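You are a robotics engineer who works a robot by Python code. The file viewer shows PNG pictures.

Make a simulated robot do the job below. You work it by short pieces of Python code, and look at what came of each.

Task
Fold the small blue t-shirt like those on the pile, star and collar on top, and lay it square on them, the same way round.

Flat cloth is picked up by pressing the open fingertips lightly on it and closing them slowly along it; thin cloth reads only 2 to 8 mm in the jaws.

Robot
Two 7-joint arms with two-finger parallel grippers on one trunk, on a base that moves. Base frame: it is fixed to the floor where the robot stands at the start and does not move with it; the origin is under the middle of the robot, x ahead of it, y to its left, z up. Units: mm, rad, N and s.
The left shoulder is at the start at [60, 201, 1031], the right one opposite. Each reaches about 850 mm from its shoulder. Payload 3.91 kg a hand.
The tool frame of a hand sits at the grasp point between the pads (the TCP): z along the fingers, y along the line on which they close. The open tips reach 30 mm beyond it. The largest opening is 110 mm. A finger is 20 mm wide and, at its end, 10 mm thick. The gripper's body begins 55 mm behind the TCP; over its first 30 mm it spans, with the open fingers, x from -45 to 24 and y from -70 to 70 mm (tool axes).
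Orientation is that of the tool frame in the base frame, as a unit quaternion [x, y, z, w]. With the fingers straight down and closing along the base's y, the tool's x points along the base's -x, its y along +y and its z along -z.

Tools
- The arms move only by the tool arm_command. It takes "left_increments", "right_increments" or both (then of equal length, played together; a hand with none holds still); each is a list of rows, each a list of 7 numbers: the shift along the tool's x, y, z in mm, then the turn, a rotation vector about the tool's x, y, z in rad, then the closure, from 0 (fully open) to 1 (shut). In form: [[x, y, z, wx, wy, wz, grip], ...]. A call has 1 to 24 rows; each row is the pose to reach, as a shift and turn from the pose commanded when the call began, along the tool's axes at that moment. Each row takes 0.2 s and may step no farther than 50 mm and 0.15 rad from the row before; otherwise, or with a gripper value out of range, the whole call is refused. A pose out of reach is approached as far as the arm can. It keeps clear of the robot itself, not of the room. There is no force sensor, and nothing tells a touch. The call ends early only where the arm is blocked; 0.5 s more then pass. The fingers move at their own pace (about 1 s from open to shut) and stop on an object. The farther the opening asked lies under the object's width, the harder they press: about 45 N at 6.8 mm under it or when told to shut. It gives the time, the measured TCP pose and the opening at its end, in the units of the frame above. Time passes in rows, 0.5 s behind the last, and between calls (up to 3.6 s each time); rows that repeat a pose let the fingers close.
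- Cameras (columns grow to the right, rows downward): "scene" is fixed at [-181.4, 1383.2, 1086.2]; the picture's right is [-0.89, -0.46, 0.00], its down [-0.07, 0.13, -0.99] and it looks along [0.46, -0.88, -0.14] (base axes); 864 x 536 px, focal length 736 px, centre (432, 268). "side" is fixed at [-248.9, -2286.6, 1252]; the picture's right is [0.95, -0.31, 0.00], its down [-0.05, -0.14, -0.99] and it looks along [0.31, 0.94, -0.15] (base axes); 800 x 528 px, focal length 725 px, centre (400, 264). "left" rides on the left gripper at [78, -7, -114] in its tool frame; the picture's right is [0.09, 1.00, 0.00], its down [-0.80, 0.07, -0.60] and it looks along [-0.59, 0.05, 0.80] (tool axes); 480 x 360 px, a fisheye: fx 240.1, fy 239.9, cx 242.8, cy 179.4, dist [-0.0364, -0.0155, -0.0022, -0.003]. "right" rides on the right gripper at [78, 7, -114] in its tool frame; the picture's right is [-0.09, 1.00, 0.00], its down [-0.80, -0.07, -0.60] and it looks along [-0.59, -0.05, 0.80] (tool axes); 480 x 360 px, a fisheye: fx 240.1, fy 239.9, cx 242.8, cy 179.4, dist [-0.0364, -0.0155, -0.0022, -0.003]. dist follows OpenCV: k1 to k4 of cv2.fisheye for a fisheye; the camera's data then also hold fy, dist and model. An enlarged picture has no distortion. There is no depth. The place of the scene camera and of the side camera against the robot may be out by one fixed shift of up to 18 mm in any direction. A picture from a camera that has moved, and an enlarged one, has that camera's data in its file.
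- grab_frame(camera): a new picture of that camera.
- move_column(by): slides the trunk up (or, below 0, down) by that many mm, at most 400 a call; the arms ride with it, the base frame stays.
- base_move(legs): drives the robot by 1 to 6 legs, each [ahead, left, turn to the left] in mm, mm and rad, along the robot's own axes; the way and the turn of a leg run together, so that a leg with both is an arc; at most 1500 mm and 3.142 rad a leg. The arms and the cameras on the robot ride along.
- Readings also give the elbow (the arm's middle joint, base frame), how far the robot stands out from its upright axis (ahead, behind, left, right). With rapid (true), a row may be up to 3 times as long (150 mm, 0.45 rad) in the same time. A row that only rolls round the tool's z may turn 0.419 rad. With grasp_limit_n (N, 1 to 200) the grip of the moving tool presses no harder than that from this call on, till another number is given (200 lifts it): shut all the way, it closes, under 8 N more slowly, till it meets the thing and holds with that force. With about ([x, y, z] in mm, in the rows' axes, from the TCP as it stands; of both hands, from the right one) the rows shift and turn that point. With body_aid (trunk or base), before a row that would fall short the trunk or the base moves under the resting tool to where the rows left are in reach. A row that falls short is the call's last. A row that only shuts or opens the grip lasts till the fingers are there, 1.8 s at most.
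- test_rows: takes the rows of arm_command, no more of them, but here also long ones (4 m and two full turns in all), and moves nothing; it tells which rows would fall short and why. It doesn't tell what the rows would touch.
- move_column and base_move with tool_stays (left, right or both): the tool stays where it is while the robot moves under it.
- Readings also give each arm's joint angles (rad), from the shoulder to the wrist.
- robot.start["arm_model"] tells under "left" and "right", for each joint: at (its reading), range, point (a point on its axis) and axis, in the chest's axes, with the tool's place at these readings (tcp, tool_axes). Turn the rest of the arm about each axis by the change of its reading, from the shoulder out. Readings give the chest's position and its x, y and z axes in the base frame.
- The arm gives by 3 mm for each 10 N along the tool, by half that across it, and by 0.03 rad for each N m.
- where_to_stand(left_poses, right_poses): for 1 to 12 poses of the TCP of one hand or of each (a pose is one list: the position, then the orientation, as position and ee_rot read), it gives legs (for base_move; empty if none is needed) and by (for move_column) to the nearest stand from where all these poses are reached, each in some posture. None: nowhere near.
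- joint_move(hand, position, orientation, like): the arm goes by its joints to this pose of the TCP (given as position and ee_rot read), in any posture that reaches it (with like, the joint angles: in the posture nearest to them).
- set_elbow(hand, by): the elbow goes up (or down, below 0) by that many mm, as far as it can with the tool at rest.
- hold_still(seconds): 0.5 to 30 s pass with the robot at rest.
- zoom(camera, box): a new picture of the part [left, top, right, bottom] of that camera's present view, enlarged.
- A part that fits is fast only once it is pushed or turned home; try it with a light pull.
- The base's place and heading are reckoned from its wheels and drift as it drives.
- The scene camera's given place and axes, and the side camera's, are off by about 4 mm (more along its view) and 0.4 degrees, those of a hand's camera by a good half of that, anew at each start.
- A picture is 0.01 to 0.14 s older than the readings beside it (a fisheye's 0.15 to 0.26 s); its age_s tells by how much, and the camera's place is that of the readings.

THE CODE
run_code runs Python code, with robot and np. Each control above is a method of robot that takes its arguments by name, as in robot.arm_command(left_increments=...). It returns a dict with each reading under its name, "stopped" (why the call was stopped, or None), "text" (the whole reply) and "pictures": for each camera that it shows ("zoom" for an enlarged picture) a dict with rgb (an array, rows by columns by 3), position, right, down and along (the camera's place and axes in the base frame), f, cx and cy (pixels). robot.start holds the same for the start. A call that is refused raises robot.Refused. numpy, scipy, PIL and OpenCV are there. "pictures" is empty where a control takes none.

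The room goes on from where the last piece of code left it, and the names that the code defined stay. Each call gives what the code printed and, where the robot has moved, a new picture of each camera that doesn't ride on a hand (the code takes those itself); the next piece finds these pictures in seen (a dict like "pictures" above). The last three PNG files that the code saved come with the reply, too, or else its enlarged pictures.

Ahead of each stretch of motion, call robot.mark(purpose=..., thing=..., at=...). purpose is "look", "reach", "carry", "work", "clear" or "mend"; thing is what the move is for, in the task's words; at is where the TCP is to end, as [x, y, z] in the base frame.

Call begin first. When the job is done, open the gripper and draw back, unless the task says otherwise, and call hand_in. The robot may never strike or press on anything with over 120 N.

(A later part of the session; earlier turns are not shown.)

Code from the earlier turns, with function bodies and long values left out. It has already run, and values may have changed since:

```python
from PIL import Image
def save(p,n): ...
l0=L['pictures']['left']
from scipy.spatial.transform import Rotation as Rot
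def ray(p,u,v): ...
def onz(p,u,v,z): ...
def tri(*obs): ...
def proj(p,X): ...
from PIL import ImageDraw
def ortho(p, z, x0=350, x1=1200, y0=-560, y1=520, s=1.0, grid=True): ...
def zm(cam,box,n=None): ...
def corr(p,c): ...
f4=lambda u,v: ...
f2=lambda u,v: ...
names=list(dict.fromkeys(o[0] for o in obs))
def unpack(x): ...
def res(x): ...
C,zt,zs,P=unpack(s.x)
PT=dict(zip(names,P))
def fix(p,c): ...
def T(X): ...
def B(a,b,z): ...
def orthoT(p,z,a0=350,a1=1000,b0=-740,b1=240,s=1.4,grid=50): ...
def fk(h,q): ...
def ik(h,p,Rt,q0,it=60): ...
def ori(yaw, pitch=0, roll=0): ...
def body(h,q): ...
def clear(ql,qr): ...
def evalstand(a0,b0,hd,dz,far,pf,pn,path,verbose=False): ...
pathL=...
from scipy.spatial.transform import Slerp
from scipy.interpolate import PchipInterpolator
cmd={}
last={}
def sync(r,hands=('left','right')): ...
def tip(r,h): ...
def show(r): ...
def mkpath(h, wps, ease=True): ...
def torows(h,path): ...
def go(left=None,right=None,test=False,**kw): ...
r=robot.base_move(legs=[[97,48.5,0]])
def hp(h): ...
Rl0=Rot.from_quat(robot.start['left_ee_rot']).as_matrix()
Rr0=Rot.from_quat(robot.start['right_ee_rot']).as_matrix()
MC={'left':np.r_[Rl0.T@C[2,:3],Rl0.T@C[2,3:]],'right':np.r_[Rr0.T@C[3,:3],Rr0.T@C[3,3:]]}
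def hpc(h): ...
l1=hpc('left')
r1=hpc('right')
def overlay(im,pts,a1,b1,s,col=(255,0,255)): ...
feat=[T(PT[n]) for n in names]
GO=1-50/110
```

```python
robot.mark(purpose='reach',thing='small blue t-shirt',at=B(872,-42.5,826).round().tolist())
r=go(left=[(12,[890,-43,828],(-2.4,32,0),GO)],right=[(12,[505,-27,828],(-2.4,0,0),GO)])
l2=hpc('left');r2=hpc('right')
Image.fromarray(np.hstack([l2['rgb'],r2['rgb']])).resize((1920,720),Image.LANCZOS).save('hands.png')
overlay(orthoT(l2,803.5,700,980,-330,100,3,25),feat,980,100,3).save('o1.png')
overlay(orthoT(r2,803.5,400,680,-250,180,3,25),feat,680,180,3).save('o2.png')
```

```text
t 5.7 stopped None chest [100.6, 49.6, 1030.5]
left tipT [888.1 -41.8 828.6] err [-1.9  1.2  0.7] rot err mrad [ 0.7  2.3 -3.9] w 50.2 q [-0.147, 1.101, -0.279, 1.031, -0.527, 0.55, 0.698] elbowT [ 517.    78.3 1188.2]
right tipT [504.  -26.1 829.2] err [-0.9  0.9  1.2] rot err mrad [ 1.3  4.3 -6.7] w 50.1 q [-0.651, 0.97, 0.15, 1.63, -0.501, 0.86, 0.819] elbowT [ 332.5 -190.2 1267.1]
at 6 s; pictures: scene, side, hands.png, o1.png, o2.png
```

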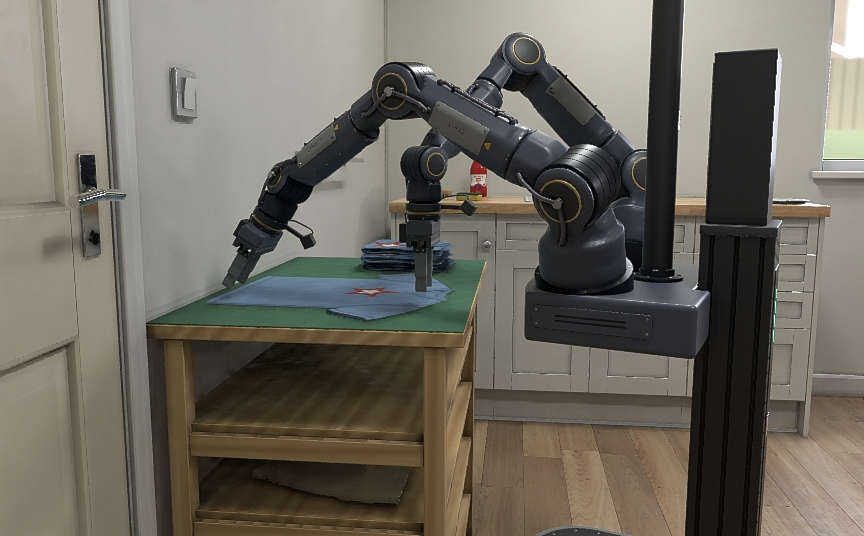

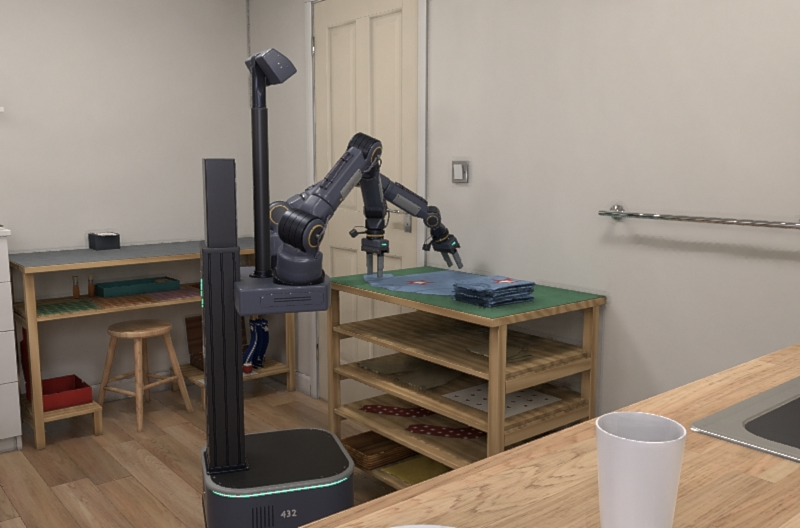

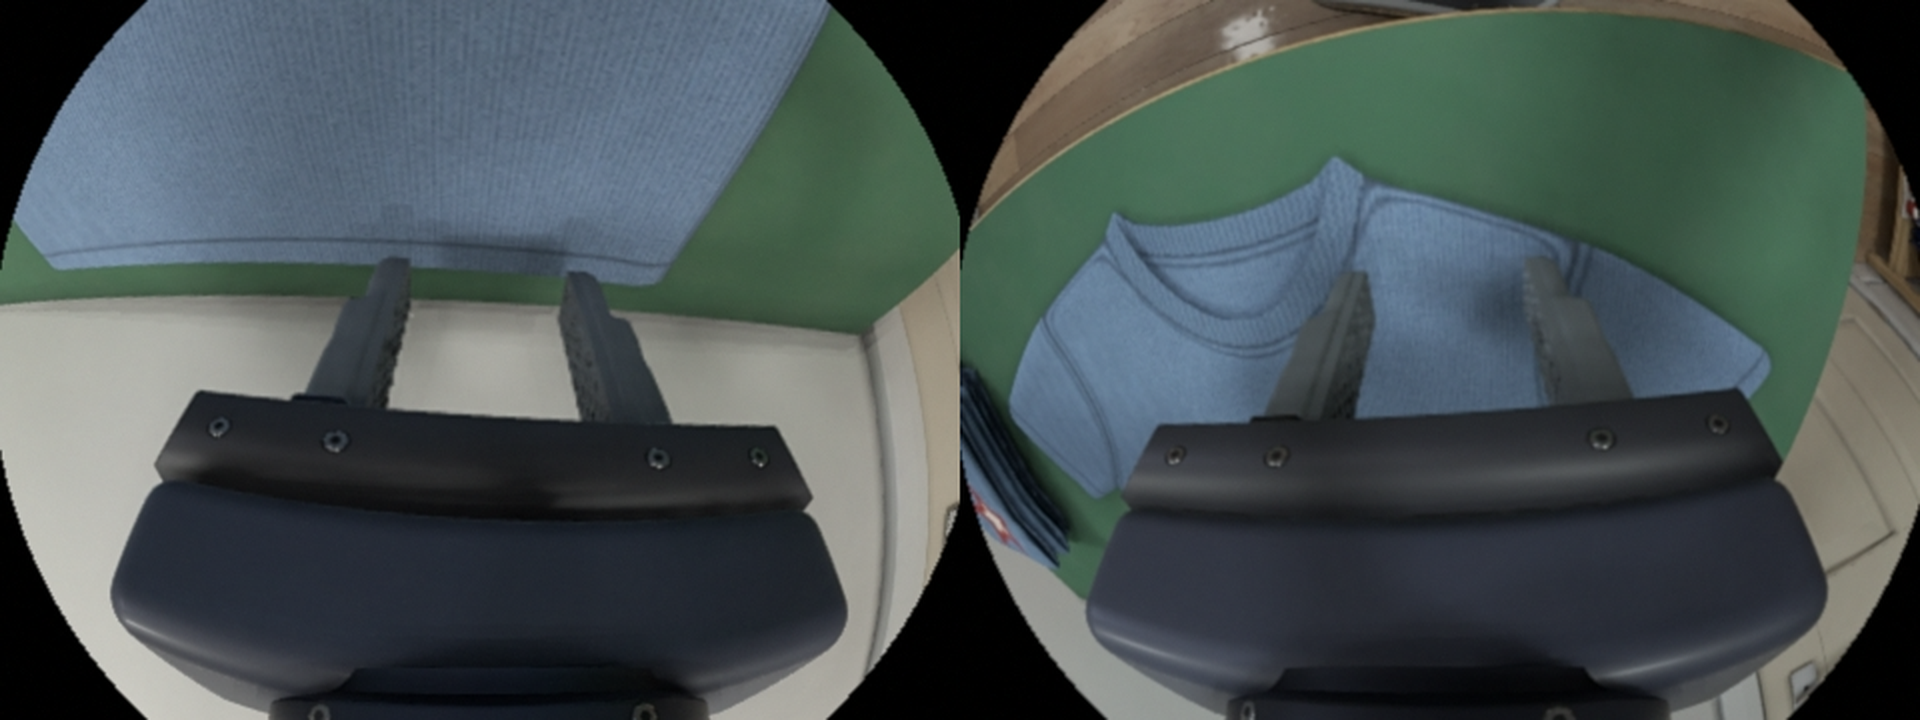

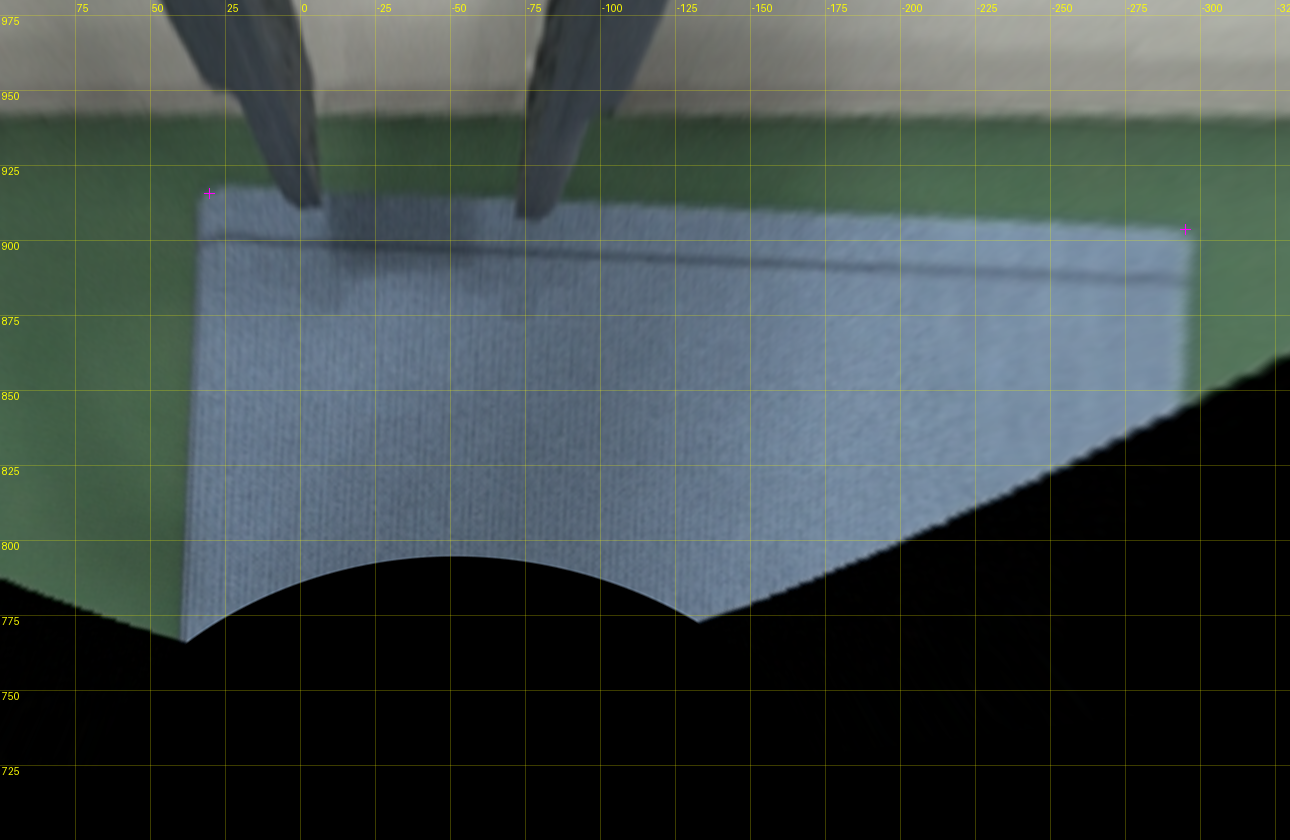

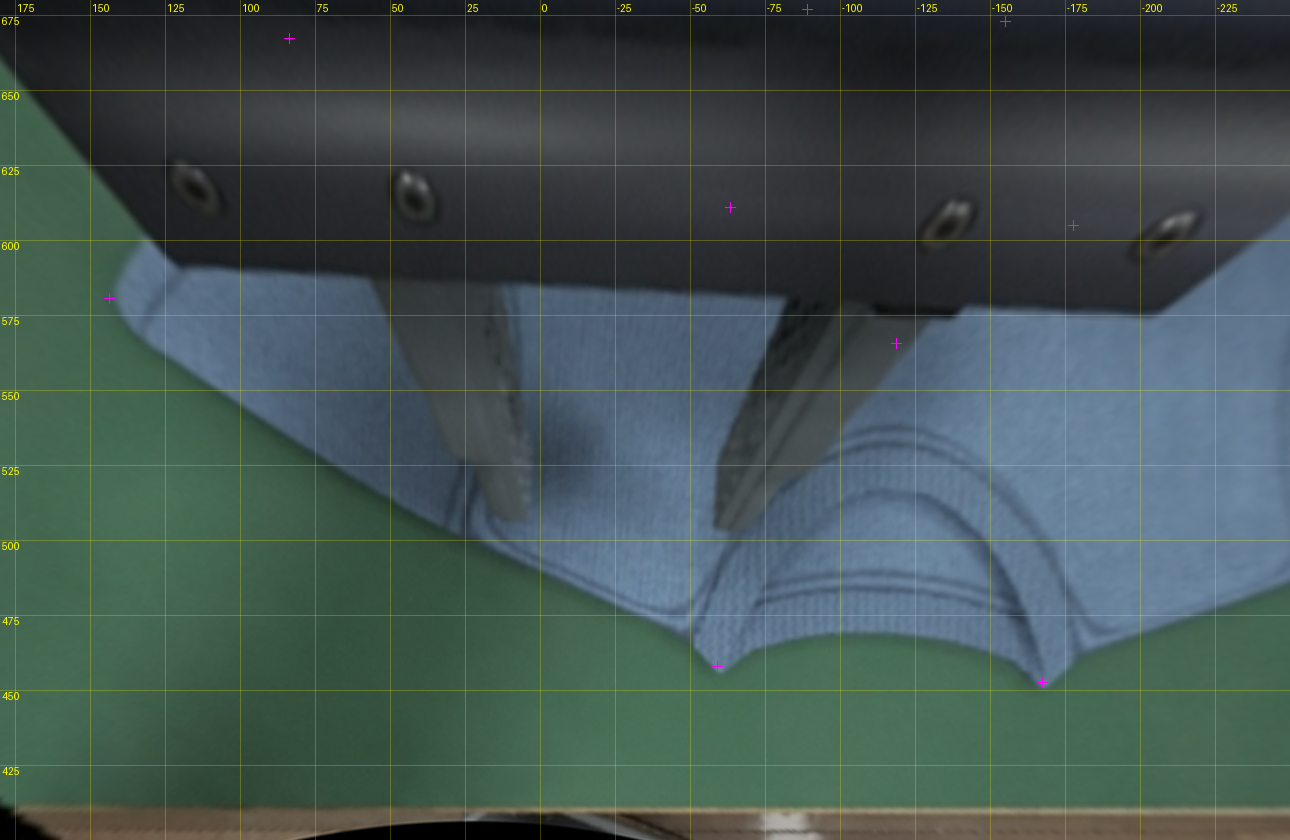

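```python
robot.mark(purpose='reach',thing='small blue t-shirt',at=B(884,-44,829).round().tolist())
r=go(left=[(5,[901,-44.5,803.3],(-2.4,32,0),GO)],right=[(5,[505,-28,797.8],(-2.4,0,0),GO)])
def views(n='v.png',box1=[190,215,490,345],box2=[340,225,580,330]):
    global lv,rv,sv,dv
    lv=hpc('left');rv=hpc('right')
    Image.fromarray(np.hstack([lv['rgb'],rv['rgb']])).resize((1920,720),Image.LANCZOS).save('hands.png')
    sv=fix(zm('scene',box1),'scene');dv=fix(zm('side',box2),'side')
    Image.fromarray(np.hstack([sv['rgb'][:528],dv['rgb']])).save(n)
views()
```

```text
t 7.0 stopped None chest [99.8, 49.3, 1030.8]
left tipT [899.9 -46.3 808.1] err [-1.1 -1.7  4.8] rot err mrad [ 1.   0.4 -4. ] w 50.2 q [-0.117, 1.173, -0.269, 0.949, -0.518, 0.552, 0.684] elbowT [ 528.9   74.1 1167.4]
right tipT [502.9 -26.9 802.3] err [-2.1  1.1  4.5] rot err mrad [-0.3  2.  -6.7] w 50.1 q [-0.651, 1.026, 0.126, 1.634, -0.522, 0.798, 0.831] elbowT [ 342.9 -184.8 1255.2]
at 7 s; pictures: scene, side, hands.png, v.png
```

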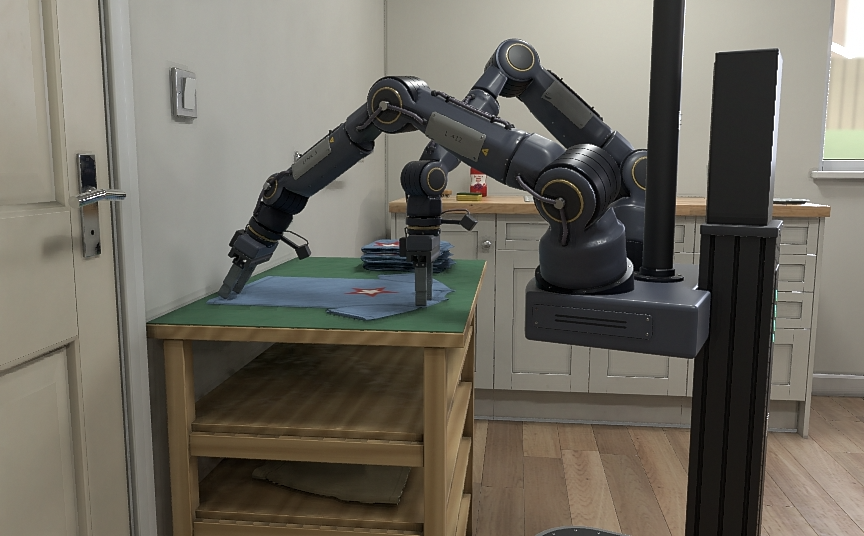

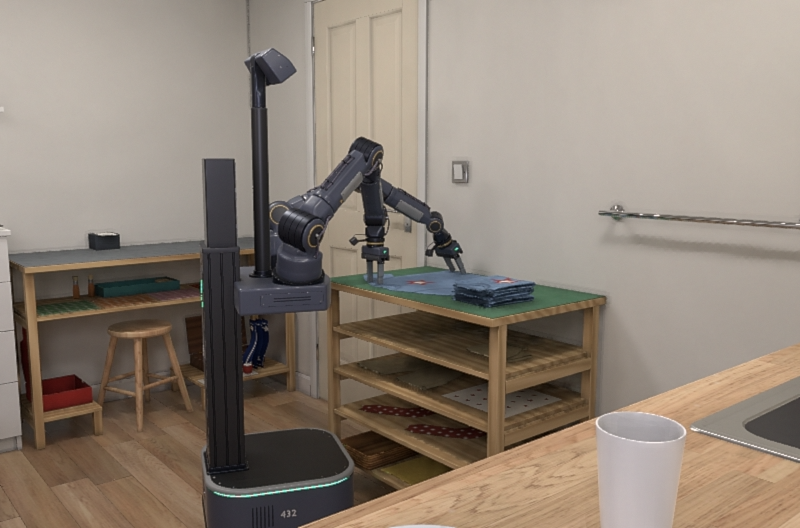

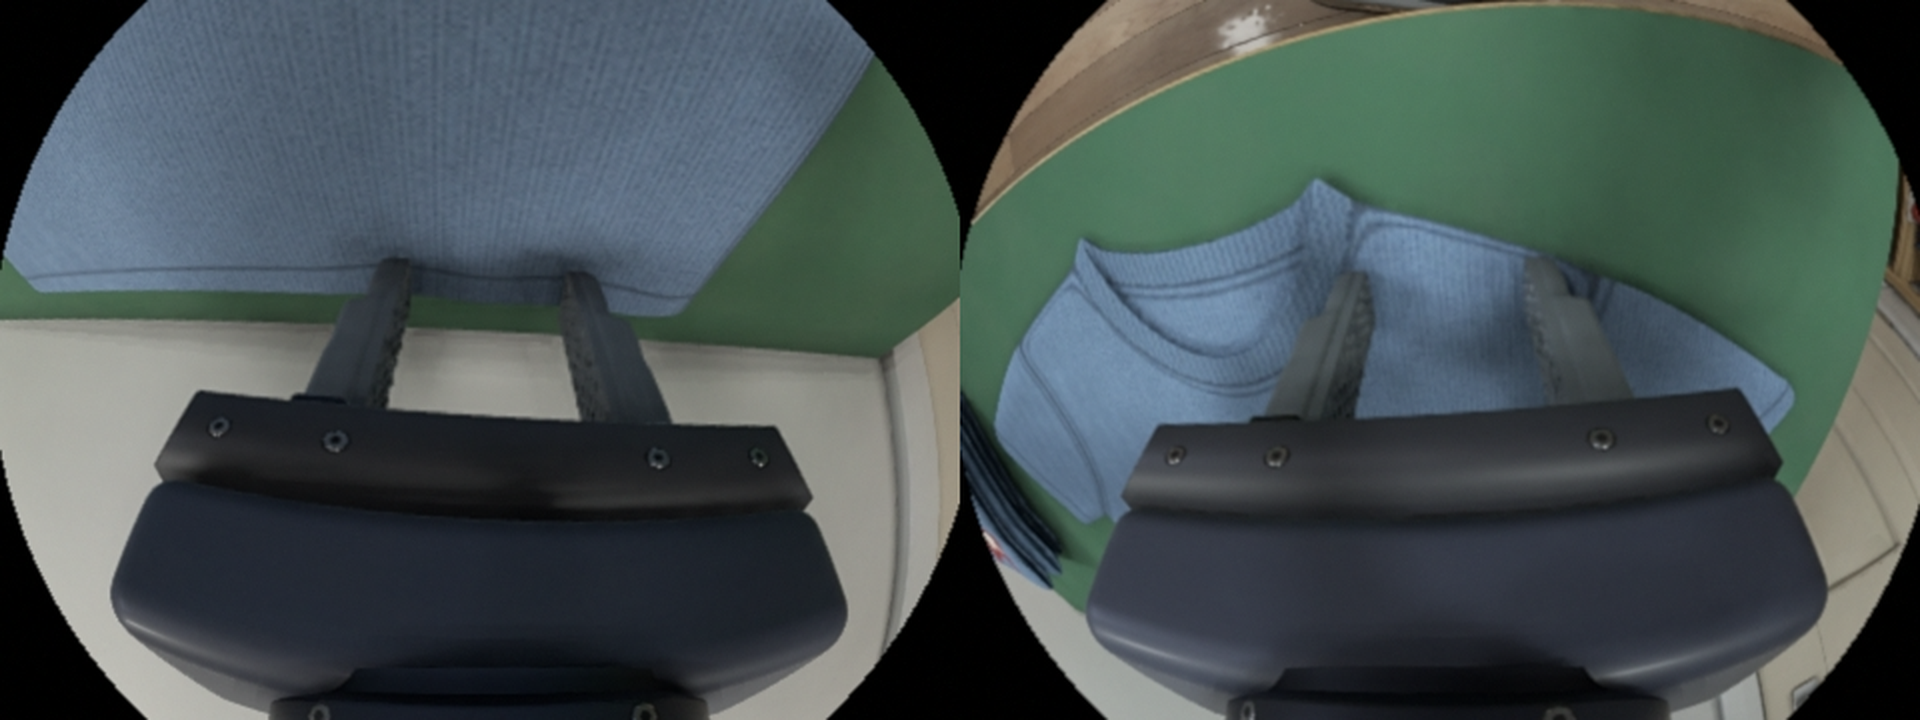

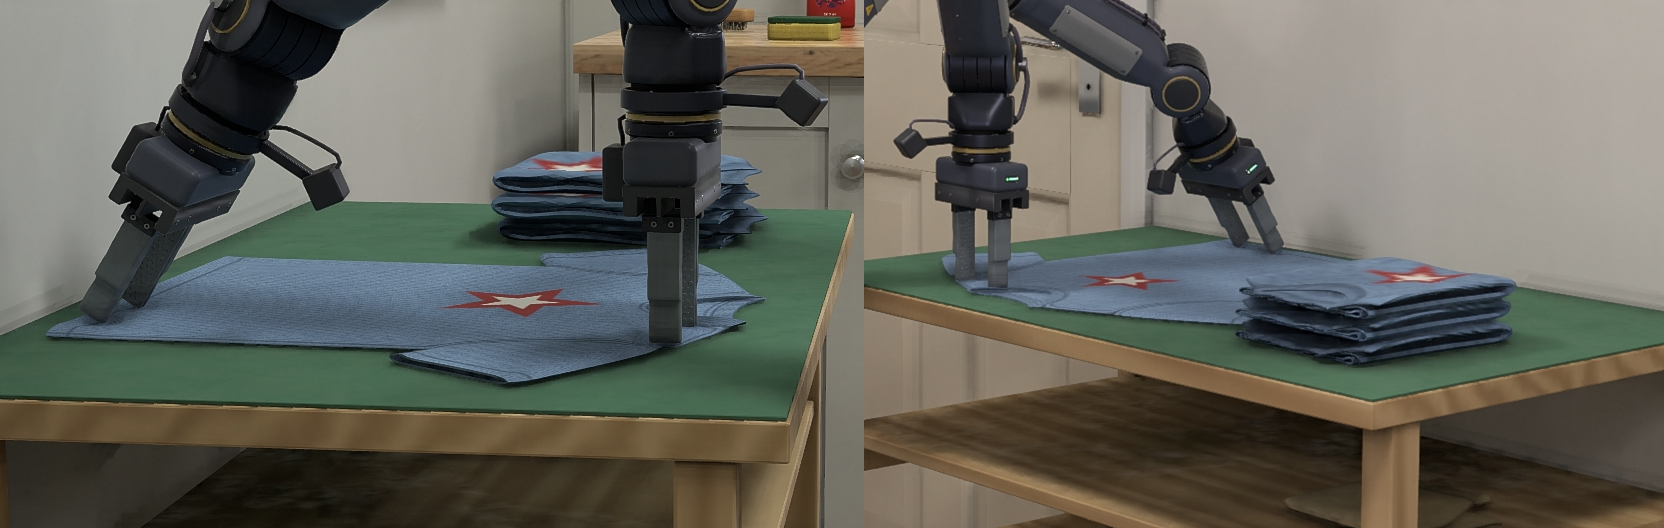

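```python
robot.mark(purpose='work',thing='small blue t-shirt',at=B(884,-44,830).round().tolist())
r=go(left=[(10,[901,-44.5,804.3],(-2.4,32,0),1),(11,[901,-44.5,804.3],(-2.4,32,0),1)],right=[(10,[505,-28,798.5],(-2.4,0,0),1),(11,[505,-28,798.5],(-2.4,0,0),1)])
views()
```

```text
t 16.2 stopped None chest [100.3, 49.5, 1030.5]
left tipT [899.2 -45.4 807.4] err [-1.7 -0.7  3.2] rot err mrad [-5.7 -1.3 -1.5] w 2.3 q [-0.115, 1.168, -0.271, 0.958, -0.517, 0.545, 0.686] elbowT [ 528.5   74.1 1166.5]
right tipT [505.4 -26.9 802.2] err [0.3 1.  3.7] rot err mrad [ 3.9  0.7 -2.8] w 5.0 q [-0.649, 1.026, 0.126, 1.634, -0.522, 0.796, 0.827] elbowT [ 342.9 -184.8 1255.2]
at 16 s; pictures: scene, side, hands.png, v.png
```

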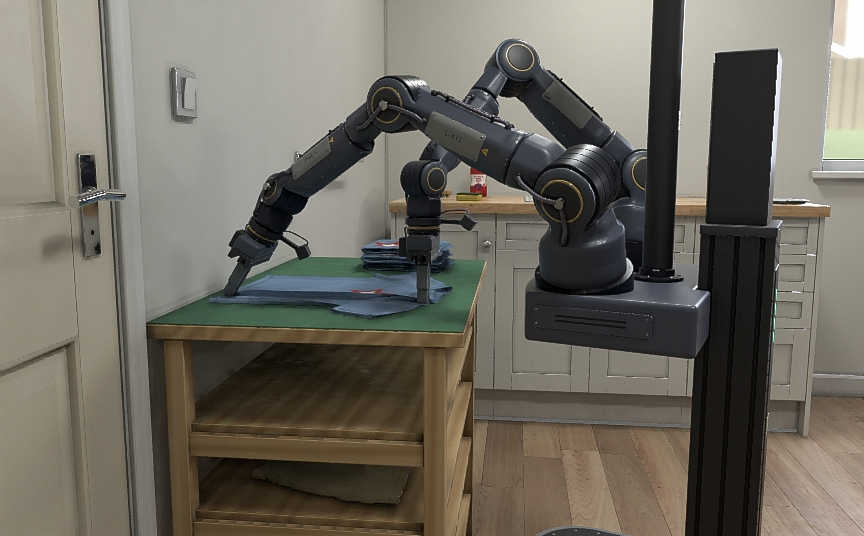

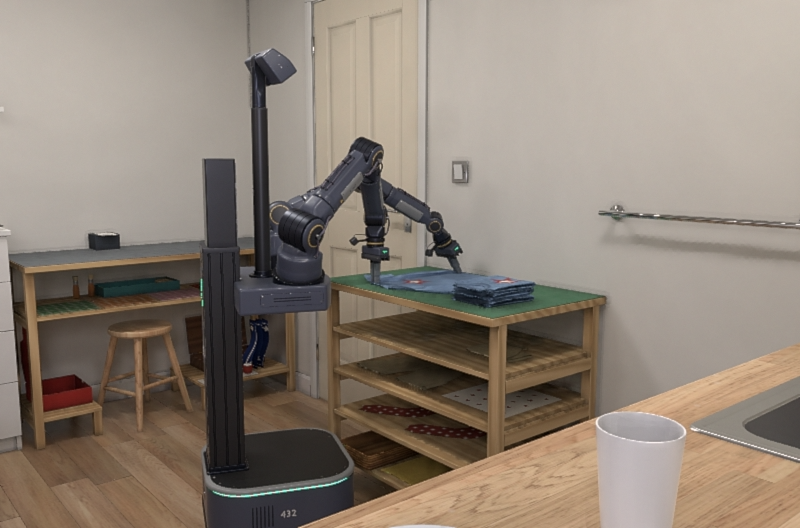

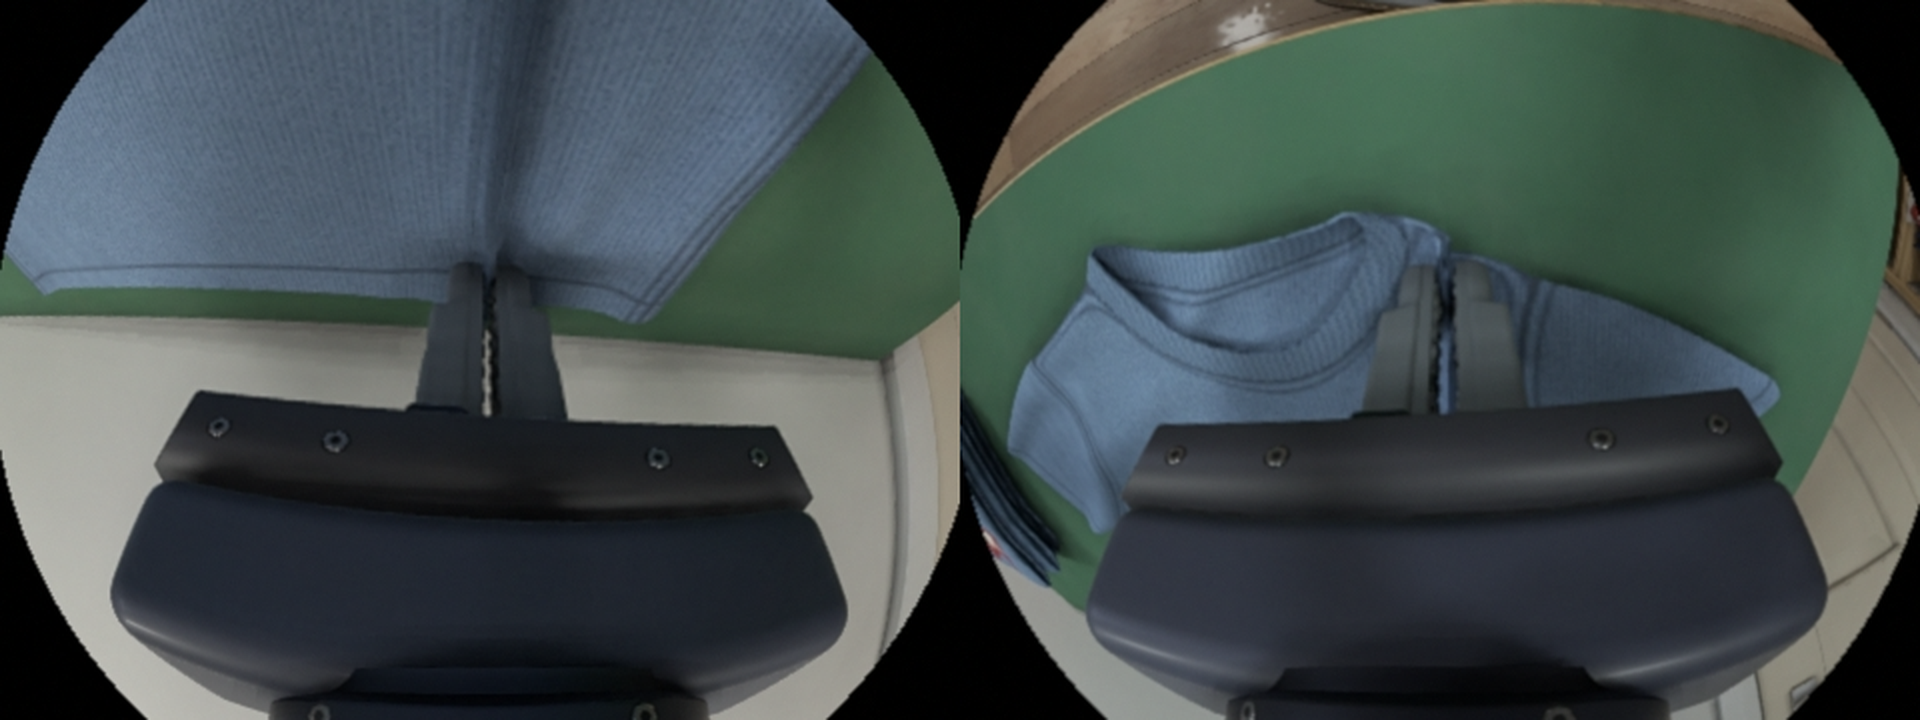

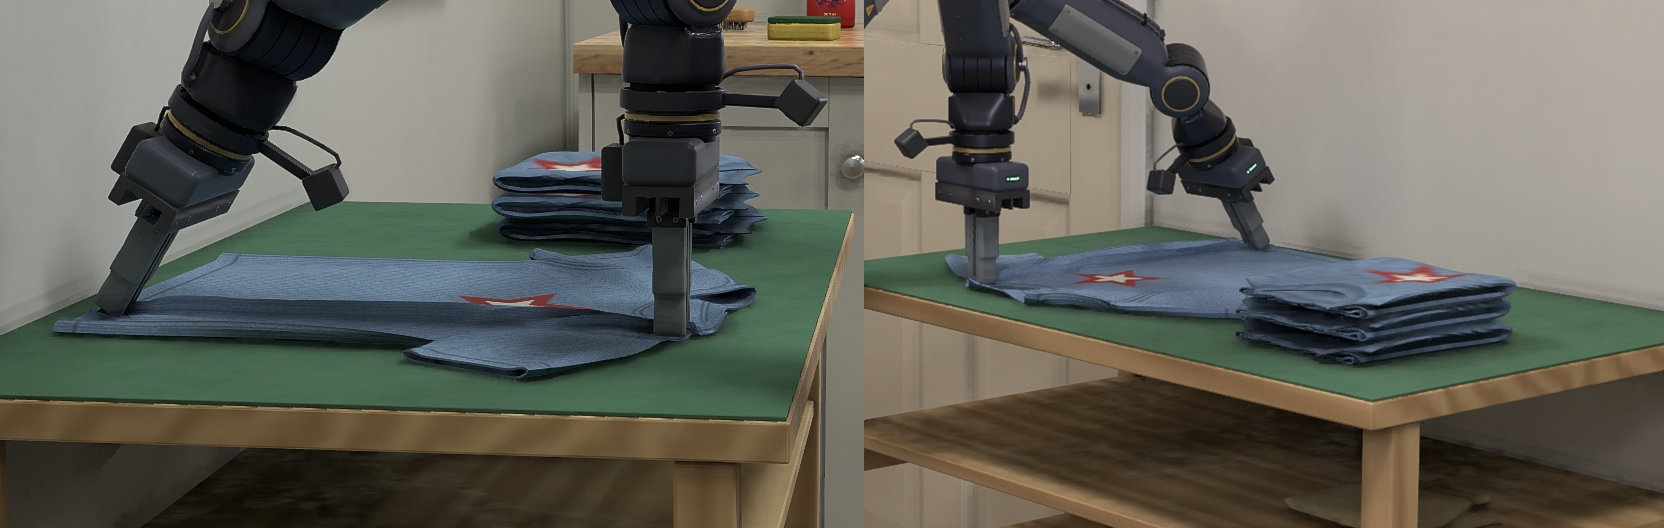

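```python
robot.mark(purpose='work',thing='small blue t-shirt',at=B(885,-70,895).round().tolist())
r=go(left=[(6,[901,-70,870],(-2.4,32,0),1)],right=[(6,[504,-53,866],(-2.4,0,2),1)])
views()
e1=zm('scene',[190,240,310,320],'e1.png')
```

```text
t 17.9 stopped None chest [100.8, 49.4, 1030.0]
left tipT [900.2 -72.4 870.1] err [-0.8 -2.3  0.1] rot err mrad [-3.2 -0.9 -2.9] w 2.2 q [-0.176, 1.114, -0.248, 0.88, -0.494, 0.702, 0.66] elbowT [ 515.9   71.3 1186.8]
right tipT [503.4 -52.4 866.8] err [-0.5  0.6  0.8] rot err mrad [ 0.9  4.5 -0.4] w 4.7 q [-0.569, 0.853, 0.201, 1.665, -0.482, 0.92, 0.742] elbowT [ 311.8 -229.5 1285.8]
at 18 s; pictures: scene, side, hands.png, v.png, e1.png
```

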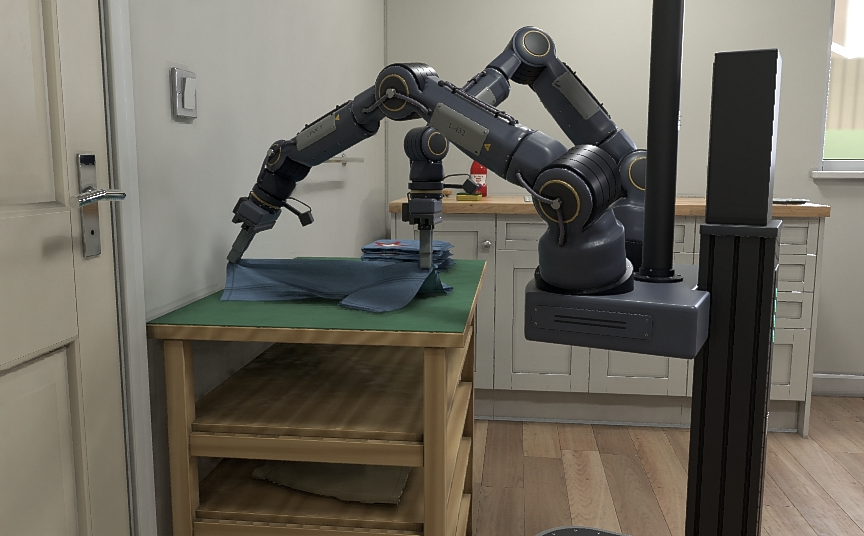

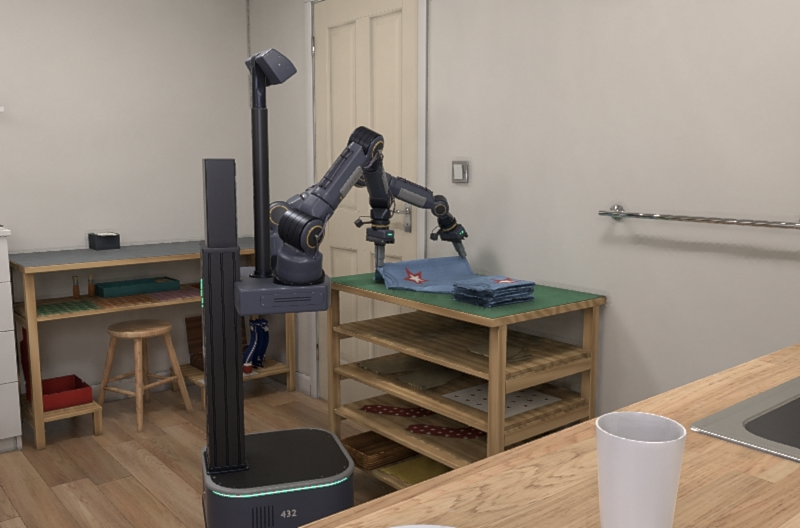

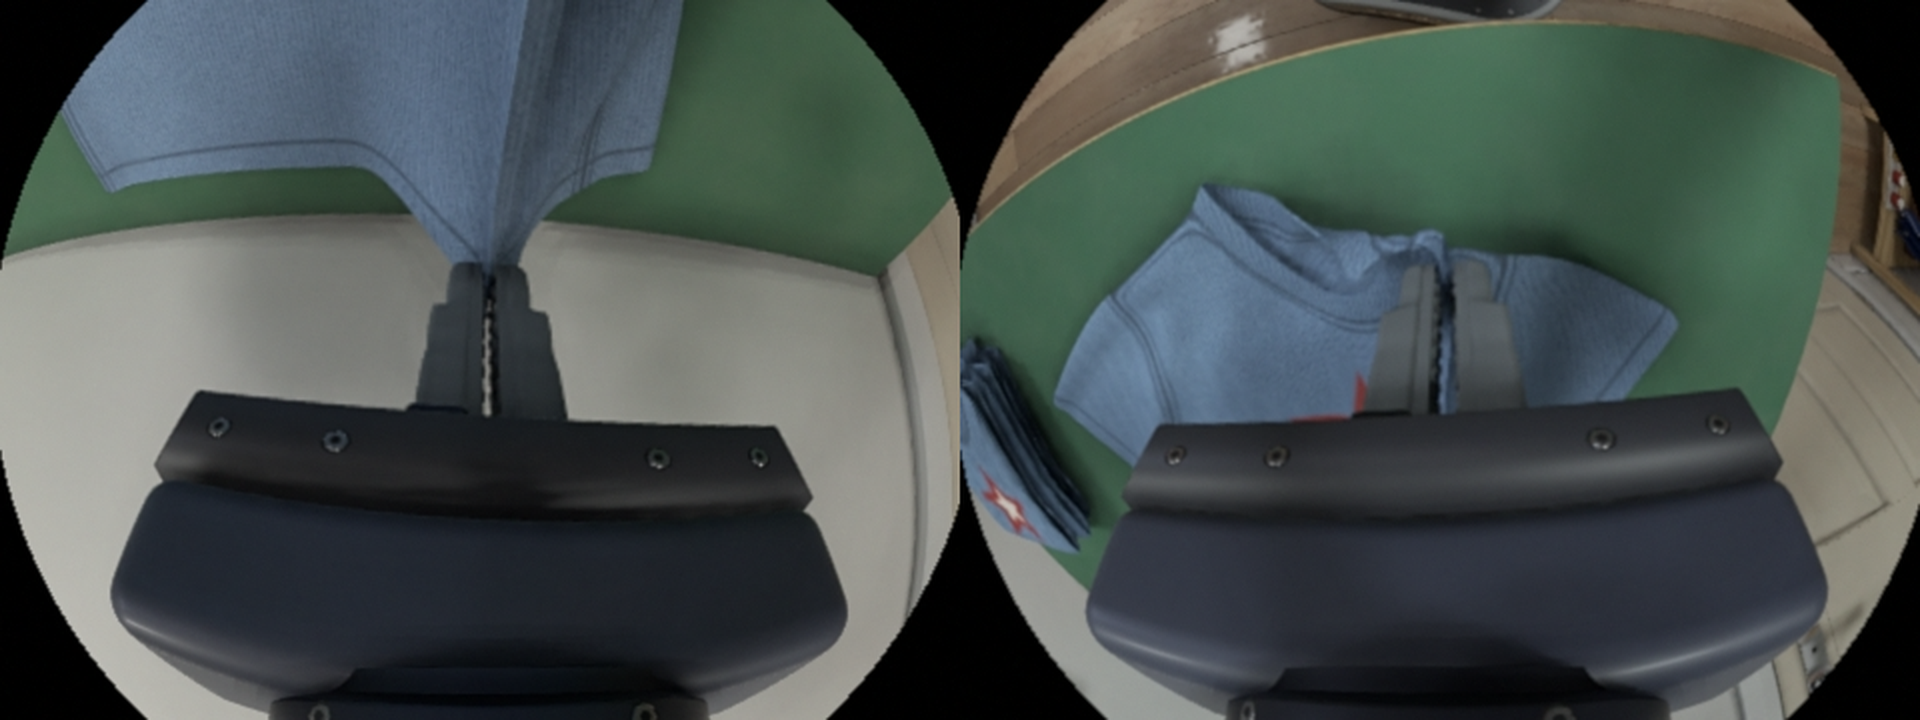

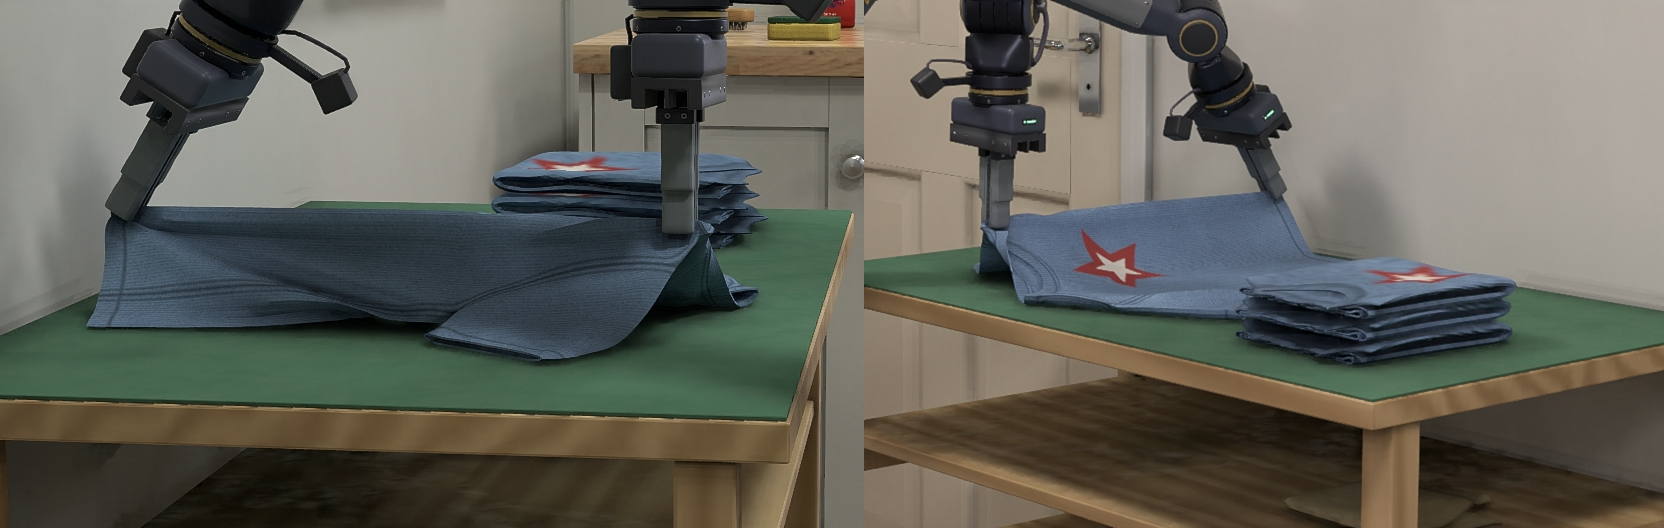

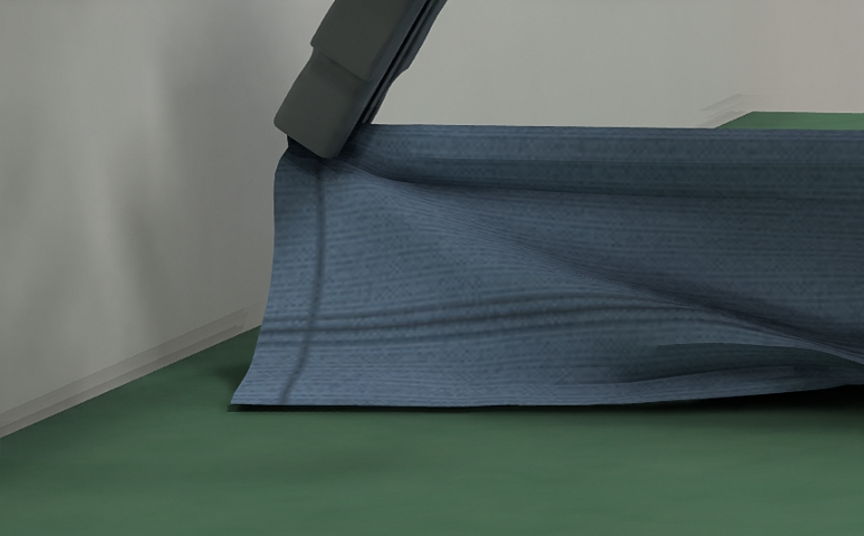

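```python
print(T(onz(lv,325,86,800)),T(onz(lv,55,95,802)))
Rc=np.array(r['chest axes']).T;cpos=np.array(r['chest position'])
def evalposes(seq,cpos=cpos,Rc=Rc,q=None,verbose=True):
    q=dict(q or {h:np.array(last['r'][h+'_joint angles']) for h in('left','right')});w=1e9;we=0
    for L_,R_ in seq:
        es=[];ds=[]
        for h,(tp,o) in(('left',L_),('right',R_)):
            R=ori(*o);p=B(*tp)-R[:,2]*30
            q[h],e=ik(h,Rc.T@(p-cpos),Rc.T@R,q[h]);es.append(round(e));pts=fk(h,q[h])[2];ds.append(round(np.linalg.norm(pts[5]-pts[1])))
        cl=clear(q['left'],q['right']);w=min(w,cl);we=max(we,ds[0])
        if verbose:print(L_,R_,'clear',round(cl),'err',es,'d',ds,np.round(q['left'],2).tolist())
    return round(w),we
seq=[(([831,-44,808],(-2.4,32,0)),([435,-28,803],(-2.4,0,0))),
(([827,-54,850],(-47,15,0)),([435,-28,803],(-2.4,0,0))),
(([827,-54,800],(-92.4,0,0)),([435,-28,803],(-2.4,0,0))),
(([807,-54,800],(-92.4,0,0)),([435,-28,803],(-2.4,0,0))),
(([807,-95,880],(-92.4,0,10)),([435,-70,890],(-2.4,0,3))),
(([807,-130,945],(-92.4,0,15)),([435,-113,970],(-2.4,0,5))),
(([807,-45,880],(-92.4,0,10)),([435,-25,890],(-2.4,0,0))),
(([807,36,805],(-92.4,0,0)),([435,62,803],(-2.4,0,0))),
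(([807,36,805],(-92.4,0,0)),([435,62,803],(-2.4,0,-10))),
]
evalposes(seq)
```

```text
[907.7   1.6 800. ] [ 909.5 -291.9  802. ]
([831, -44, 808], (-2.4, 32, 0)) ([435, -28, 803], (-2.4, 0, 0)) clear 65 err [0, 0] d [515, 383] [-0.28, 1.05, -0.41, 1.31, -0.58, 0.37, 0.88]
([827, -54, 850], (-47, 15, 0)) ([435, -28, 803], (-2.4, 0, 0)) clear 106 err [0, 0] d [579, 383] [0.12, 1.04, 0.24, 0.94, -0.53, 0.98, -0.25]
([827, -54, 800], (-92.4, 0, 0)) ([435, -28, 803], (-2.4, 0, 0)) clear 55 err [0, 0] d [632, 383] [0.06, 1.34, 0.31, 0.48, -0.67, 1.38, -1.09]
([807, -54, 800], (-92.4, 0, 0)) ([435, -28, 803], (-2.4, 0, 0)) clear 71 err [0, 0] d [613, 383] [0.08, 1.26, 0.31, 0.68, -0.67, 1.3, -1.01]
([807, -95, 880], (-92.4, 0, 10)) ([435, -70, 890], (-2.4, 0, 3)) clear 105 err [0, 0] d [598, 373] [-0.04, 1.1, 0.28, 0.81, -0.72, 1.22, -0.87]
([807, -130, 945], (-92.4, 0, 15)) ([435, -113, 970], (-2.4, 0, 5)) clear 101 err [0, 0] d [608, 388] [-0.15, 1.07, 0.27, 0.73, -0.75, 1.29, -0.83]
([807, -45, 880], (-92.4, 0, 10)) ([435, -25, 890], (-2.4, 0, 0)) clear 77 err [0, 0] d [577, 395] [0.05, 1.0, 0.28, 0.96, -0.72, 1.16, -0.9]
([807, 36, 805], (-92.4, 0, 0)) ([435, 62, 803], (-2.4, 0, 0)) clear 30 err [0, 0] d [585, 431] [0.24, 1.1, 0.3, 0.9, -0.66, 1.21, -1.09]
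([807, 36, 805], (-92.4, 0, 0)) ([435, 62, 803], (-2.4, 0, -10)) clear -1 err [0, 0] d [585, 458] [0.24, 1.1, 0.3, 0.9, -0.66, 1.21, -1.09]
at 18 s; pictures: none, as the robot has not moved
```

```python
robot.mark(purpose='mend',thing='small blue t-shirt',at=B(820,-44,831).round().tolist())
r=go(left=[(5,[885,-50,828],(-2.4,32,0),1),(10,[840,-43,812],(-2.4,32,0),1),(12,[836,-43,805.5],(-2.4,32,0),1),(19,[836,-43,805.5],(-2.4,32,0),GO-0.05)],
     right=[(5,[488,-35,824],(-2.4,0,0),1),(10,[443,-28,807],(-2.4,0,0),1),(12,[439,-28,802.5],(-2.4,0,0),1),(19,[439,-28,802.5],(-2.4,0,0),1)])
views()
```

```text
t 22.3 stopped None chest [100.3, 49.3, 1030.4]
left tipT [834.6 -45.  807.9] err [-1.5 -1.8  2.4] rot err mrad [-2.5 -2.1 -5.2] w 55.9 q [-0.264, 1.047, -0.387, 1.304, -0.6, 0.377, 0.888] elbowT [ 497.1   60.  1217.1]
right tipT [438.5 -26.4 804.9] err [-0.5  1.6  2.4] rot err mrad [-0.3  2.  -2.8] w 4.8 q [-0.716, 0.927, 0.117, 1.873, -0.55, 0.681, 0.956] elbowT [ 319.  -184.4 1282.9]
at 22 s; pictures: scene, side, hands.png, v.png
```

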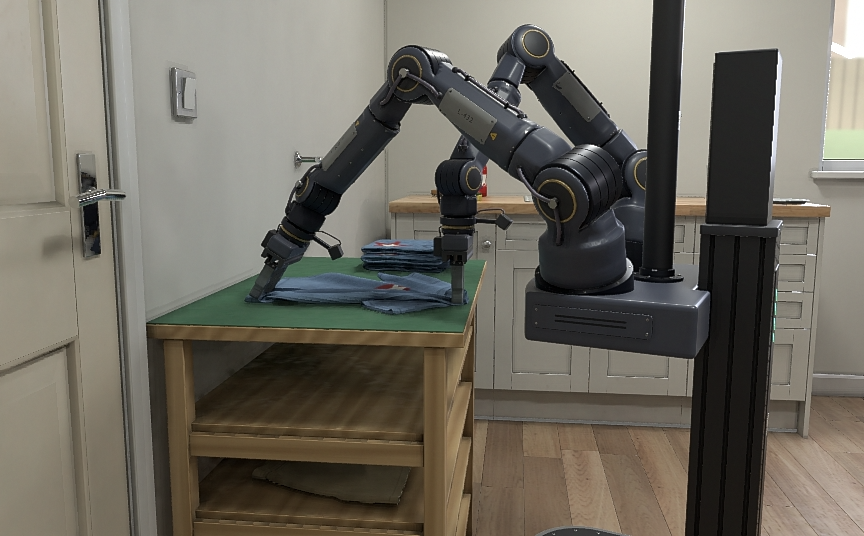

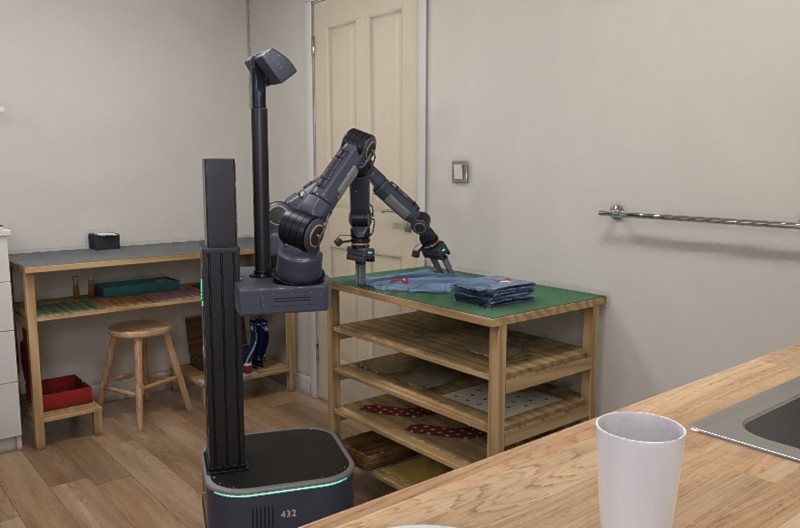

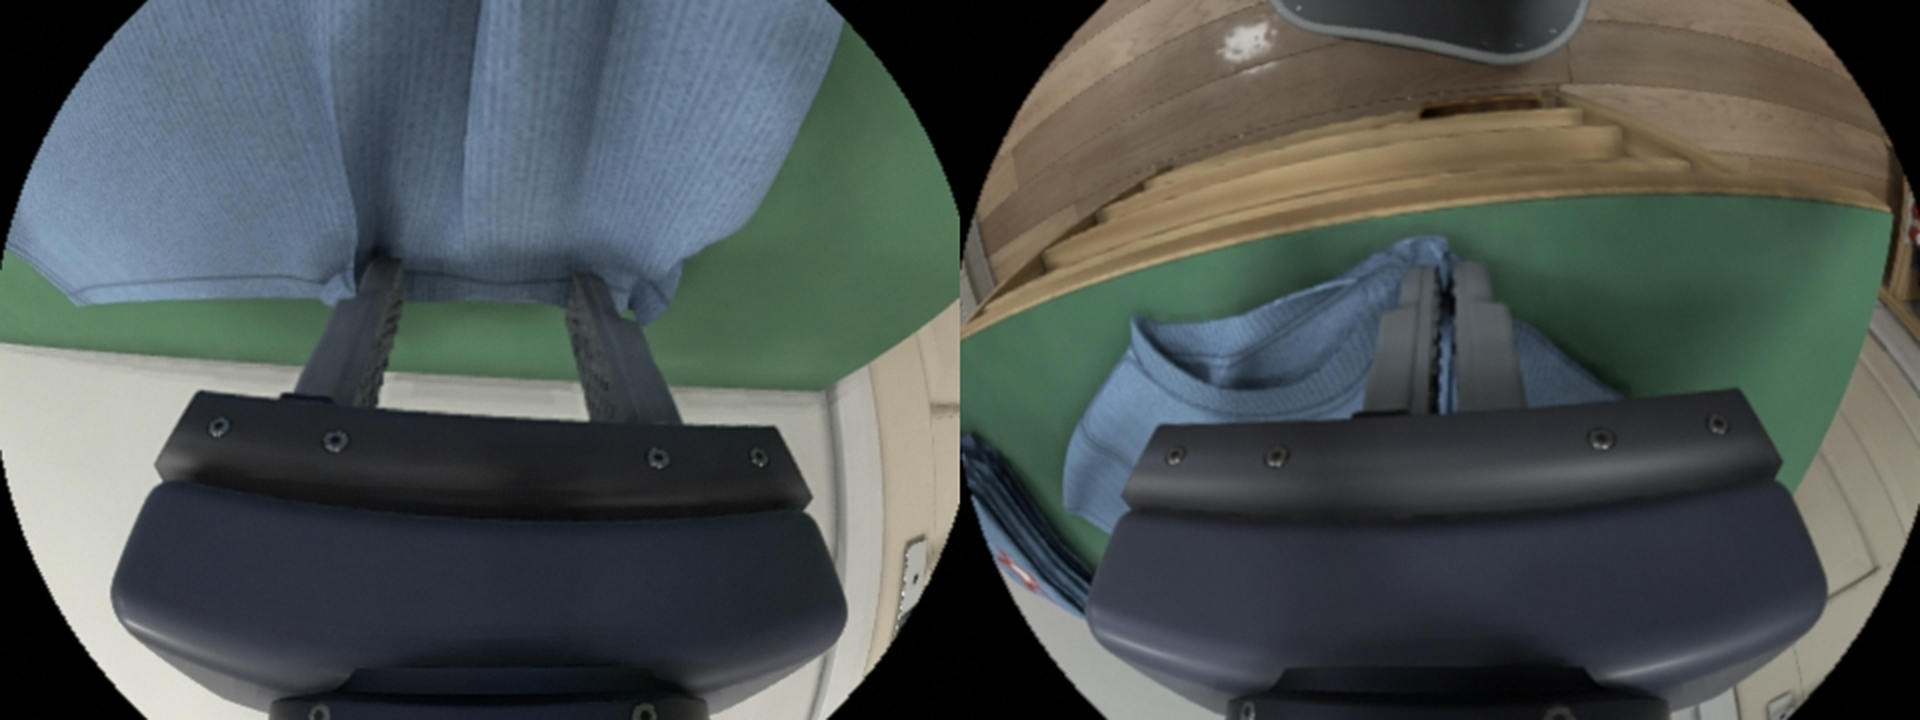

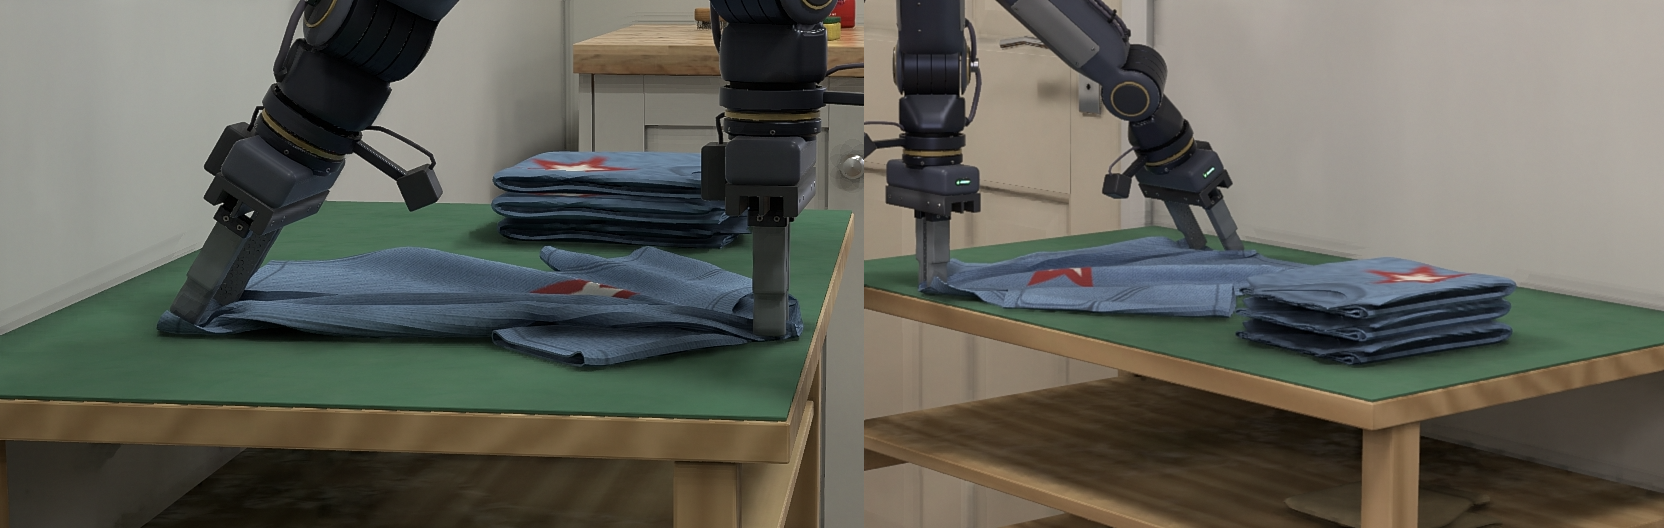

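```python
robot.mark(purpose='mend',thing='small blue t-shirt',at=B(822,-54,895).round().tolist())
GC=1-46/110
r=go(left=[(3,[833,-44,835],(-8,30,0),GO-0.05),(15,[822,-54,865],(-92.4,0,0),GC)])
views()
orthoT(lv,804,650,960,-330,120,3,25).save('o1.png')
```

```text
t 26.3 stopped None chest [100.8, 49.7, 1030.3]
left tipT [819.4 -54.7 864.7] err [-2.4 -0.8 -0.3] rot err mrad [-0.9  5.6  0.1] w 45.6 q [0.016, 1.23, 0.267, 0.508, -0.604, 1.471, -1.084] elbowT [ 549.9  103.6 1134.8]
right tipT [438.5 -26.1 804.8] err [-0.5  1.9  2.3] rot err mrad [-0.3  2.  -2.8] w 4.8 q [-0.716, 0.925, 0.117, 1.873, -0.548, 0.681, 0.956] elbowT [ 319.  -184.4 1282.9]
at 26 s; pictures: scene, side, hands.png, v.png, o1.png
```

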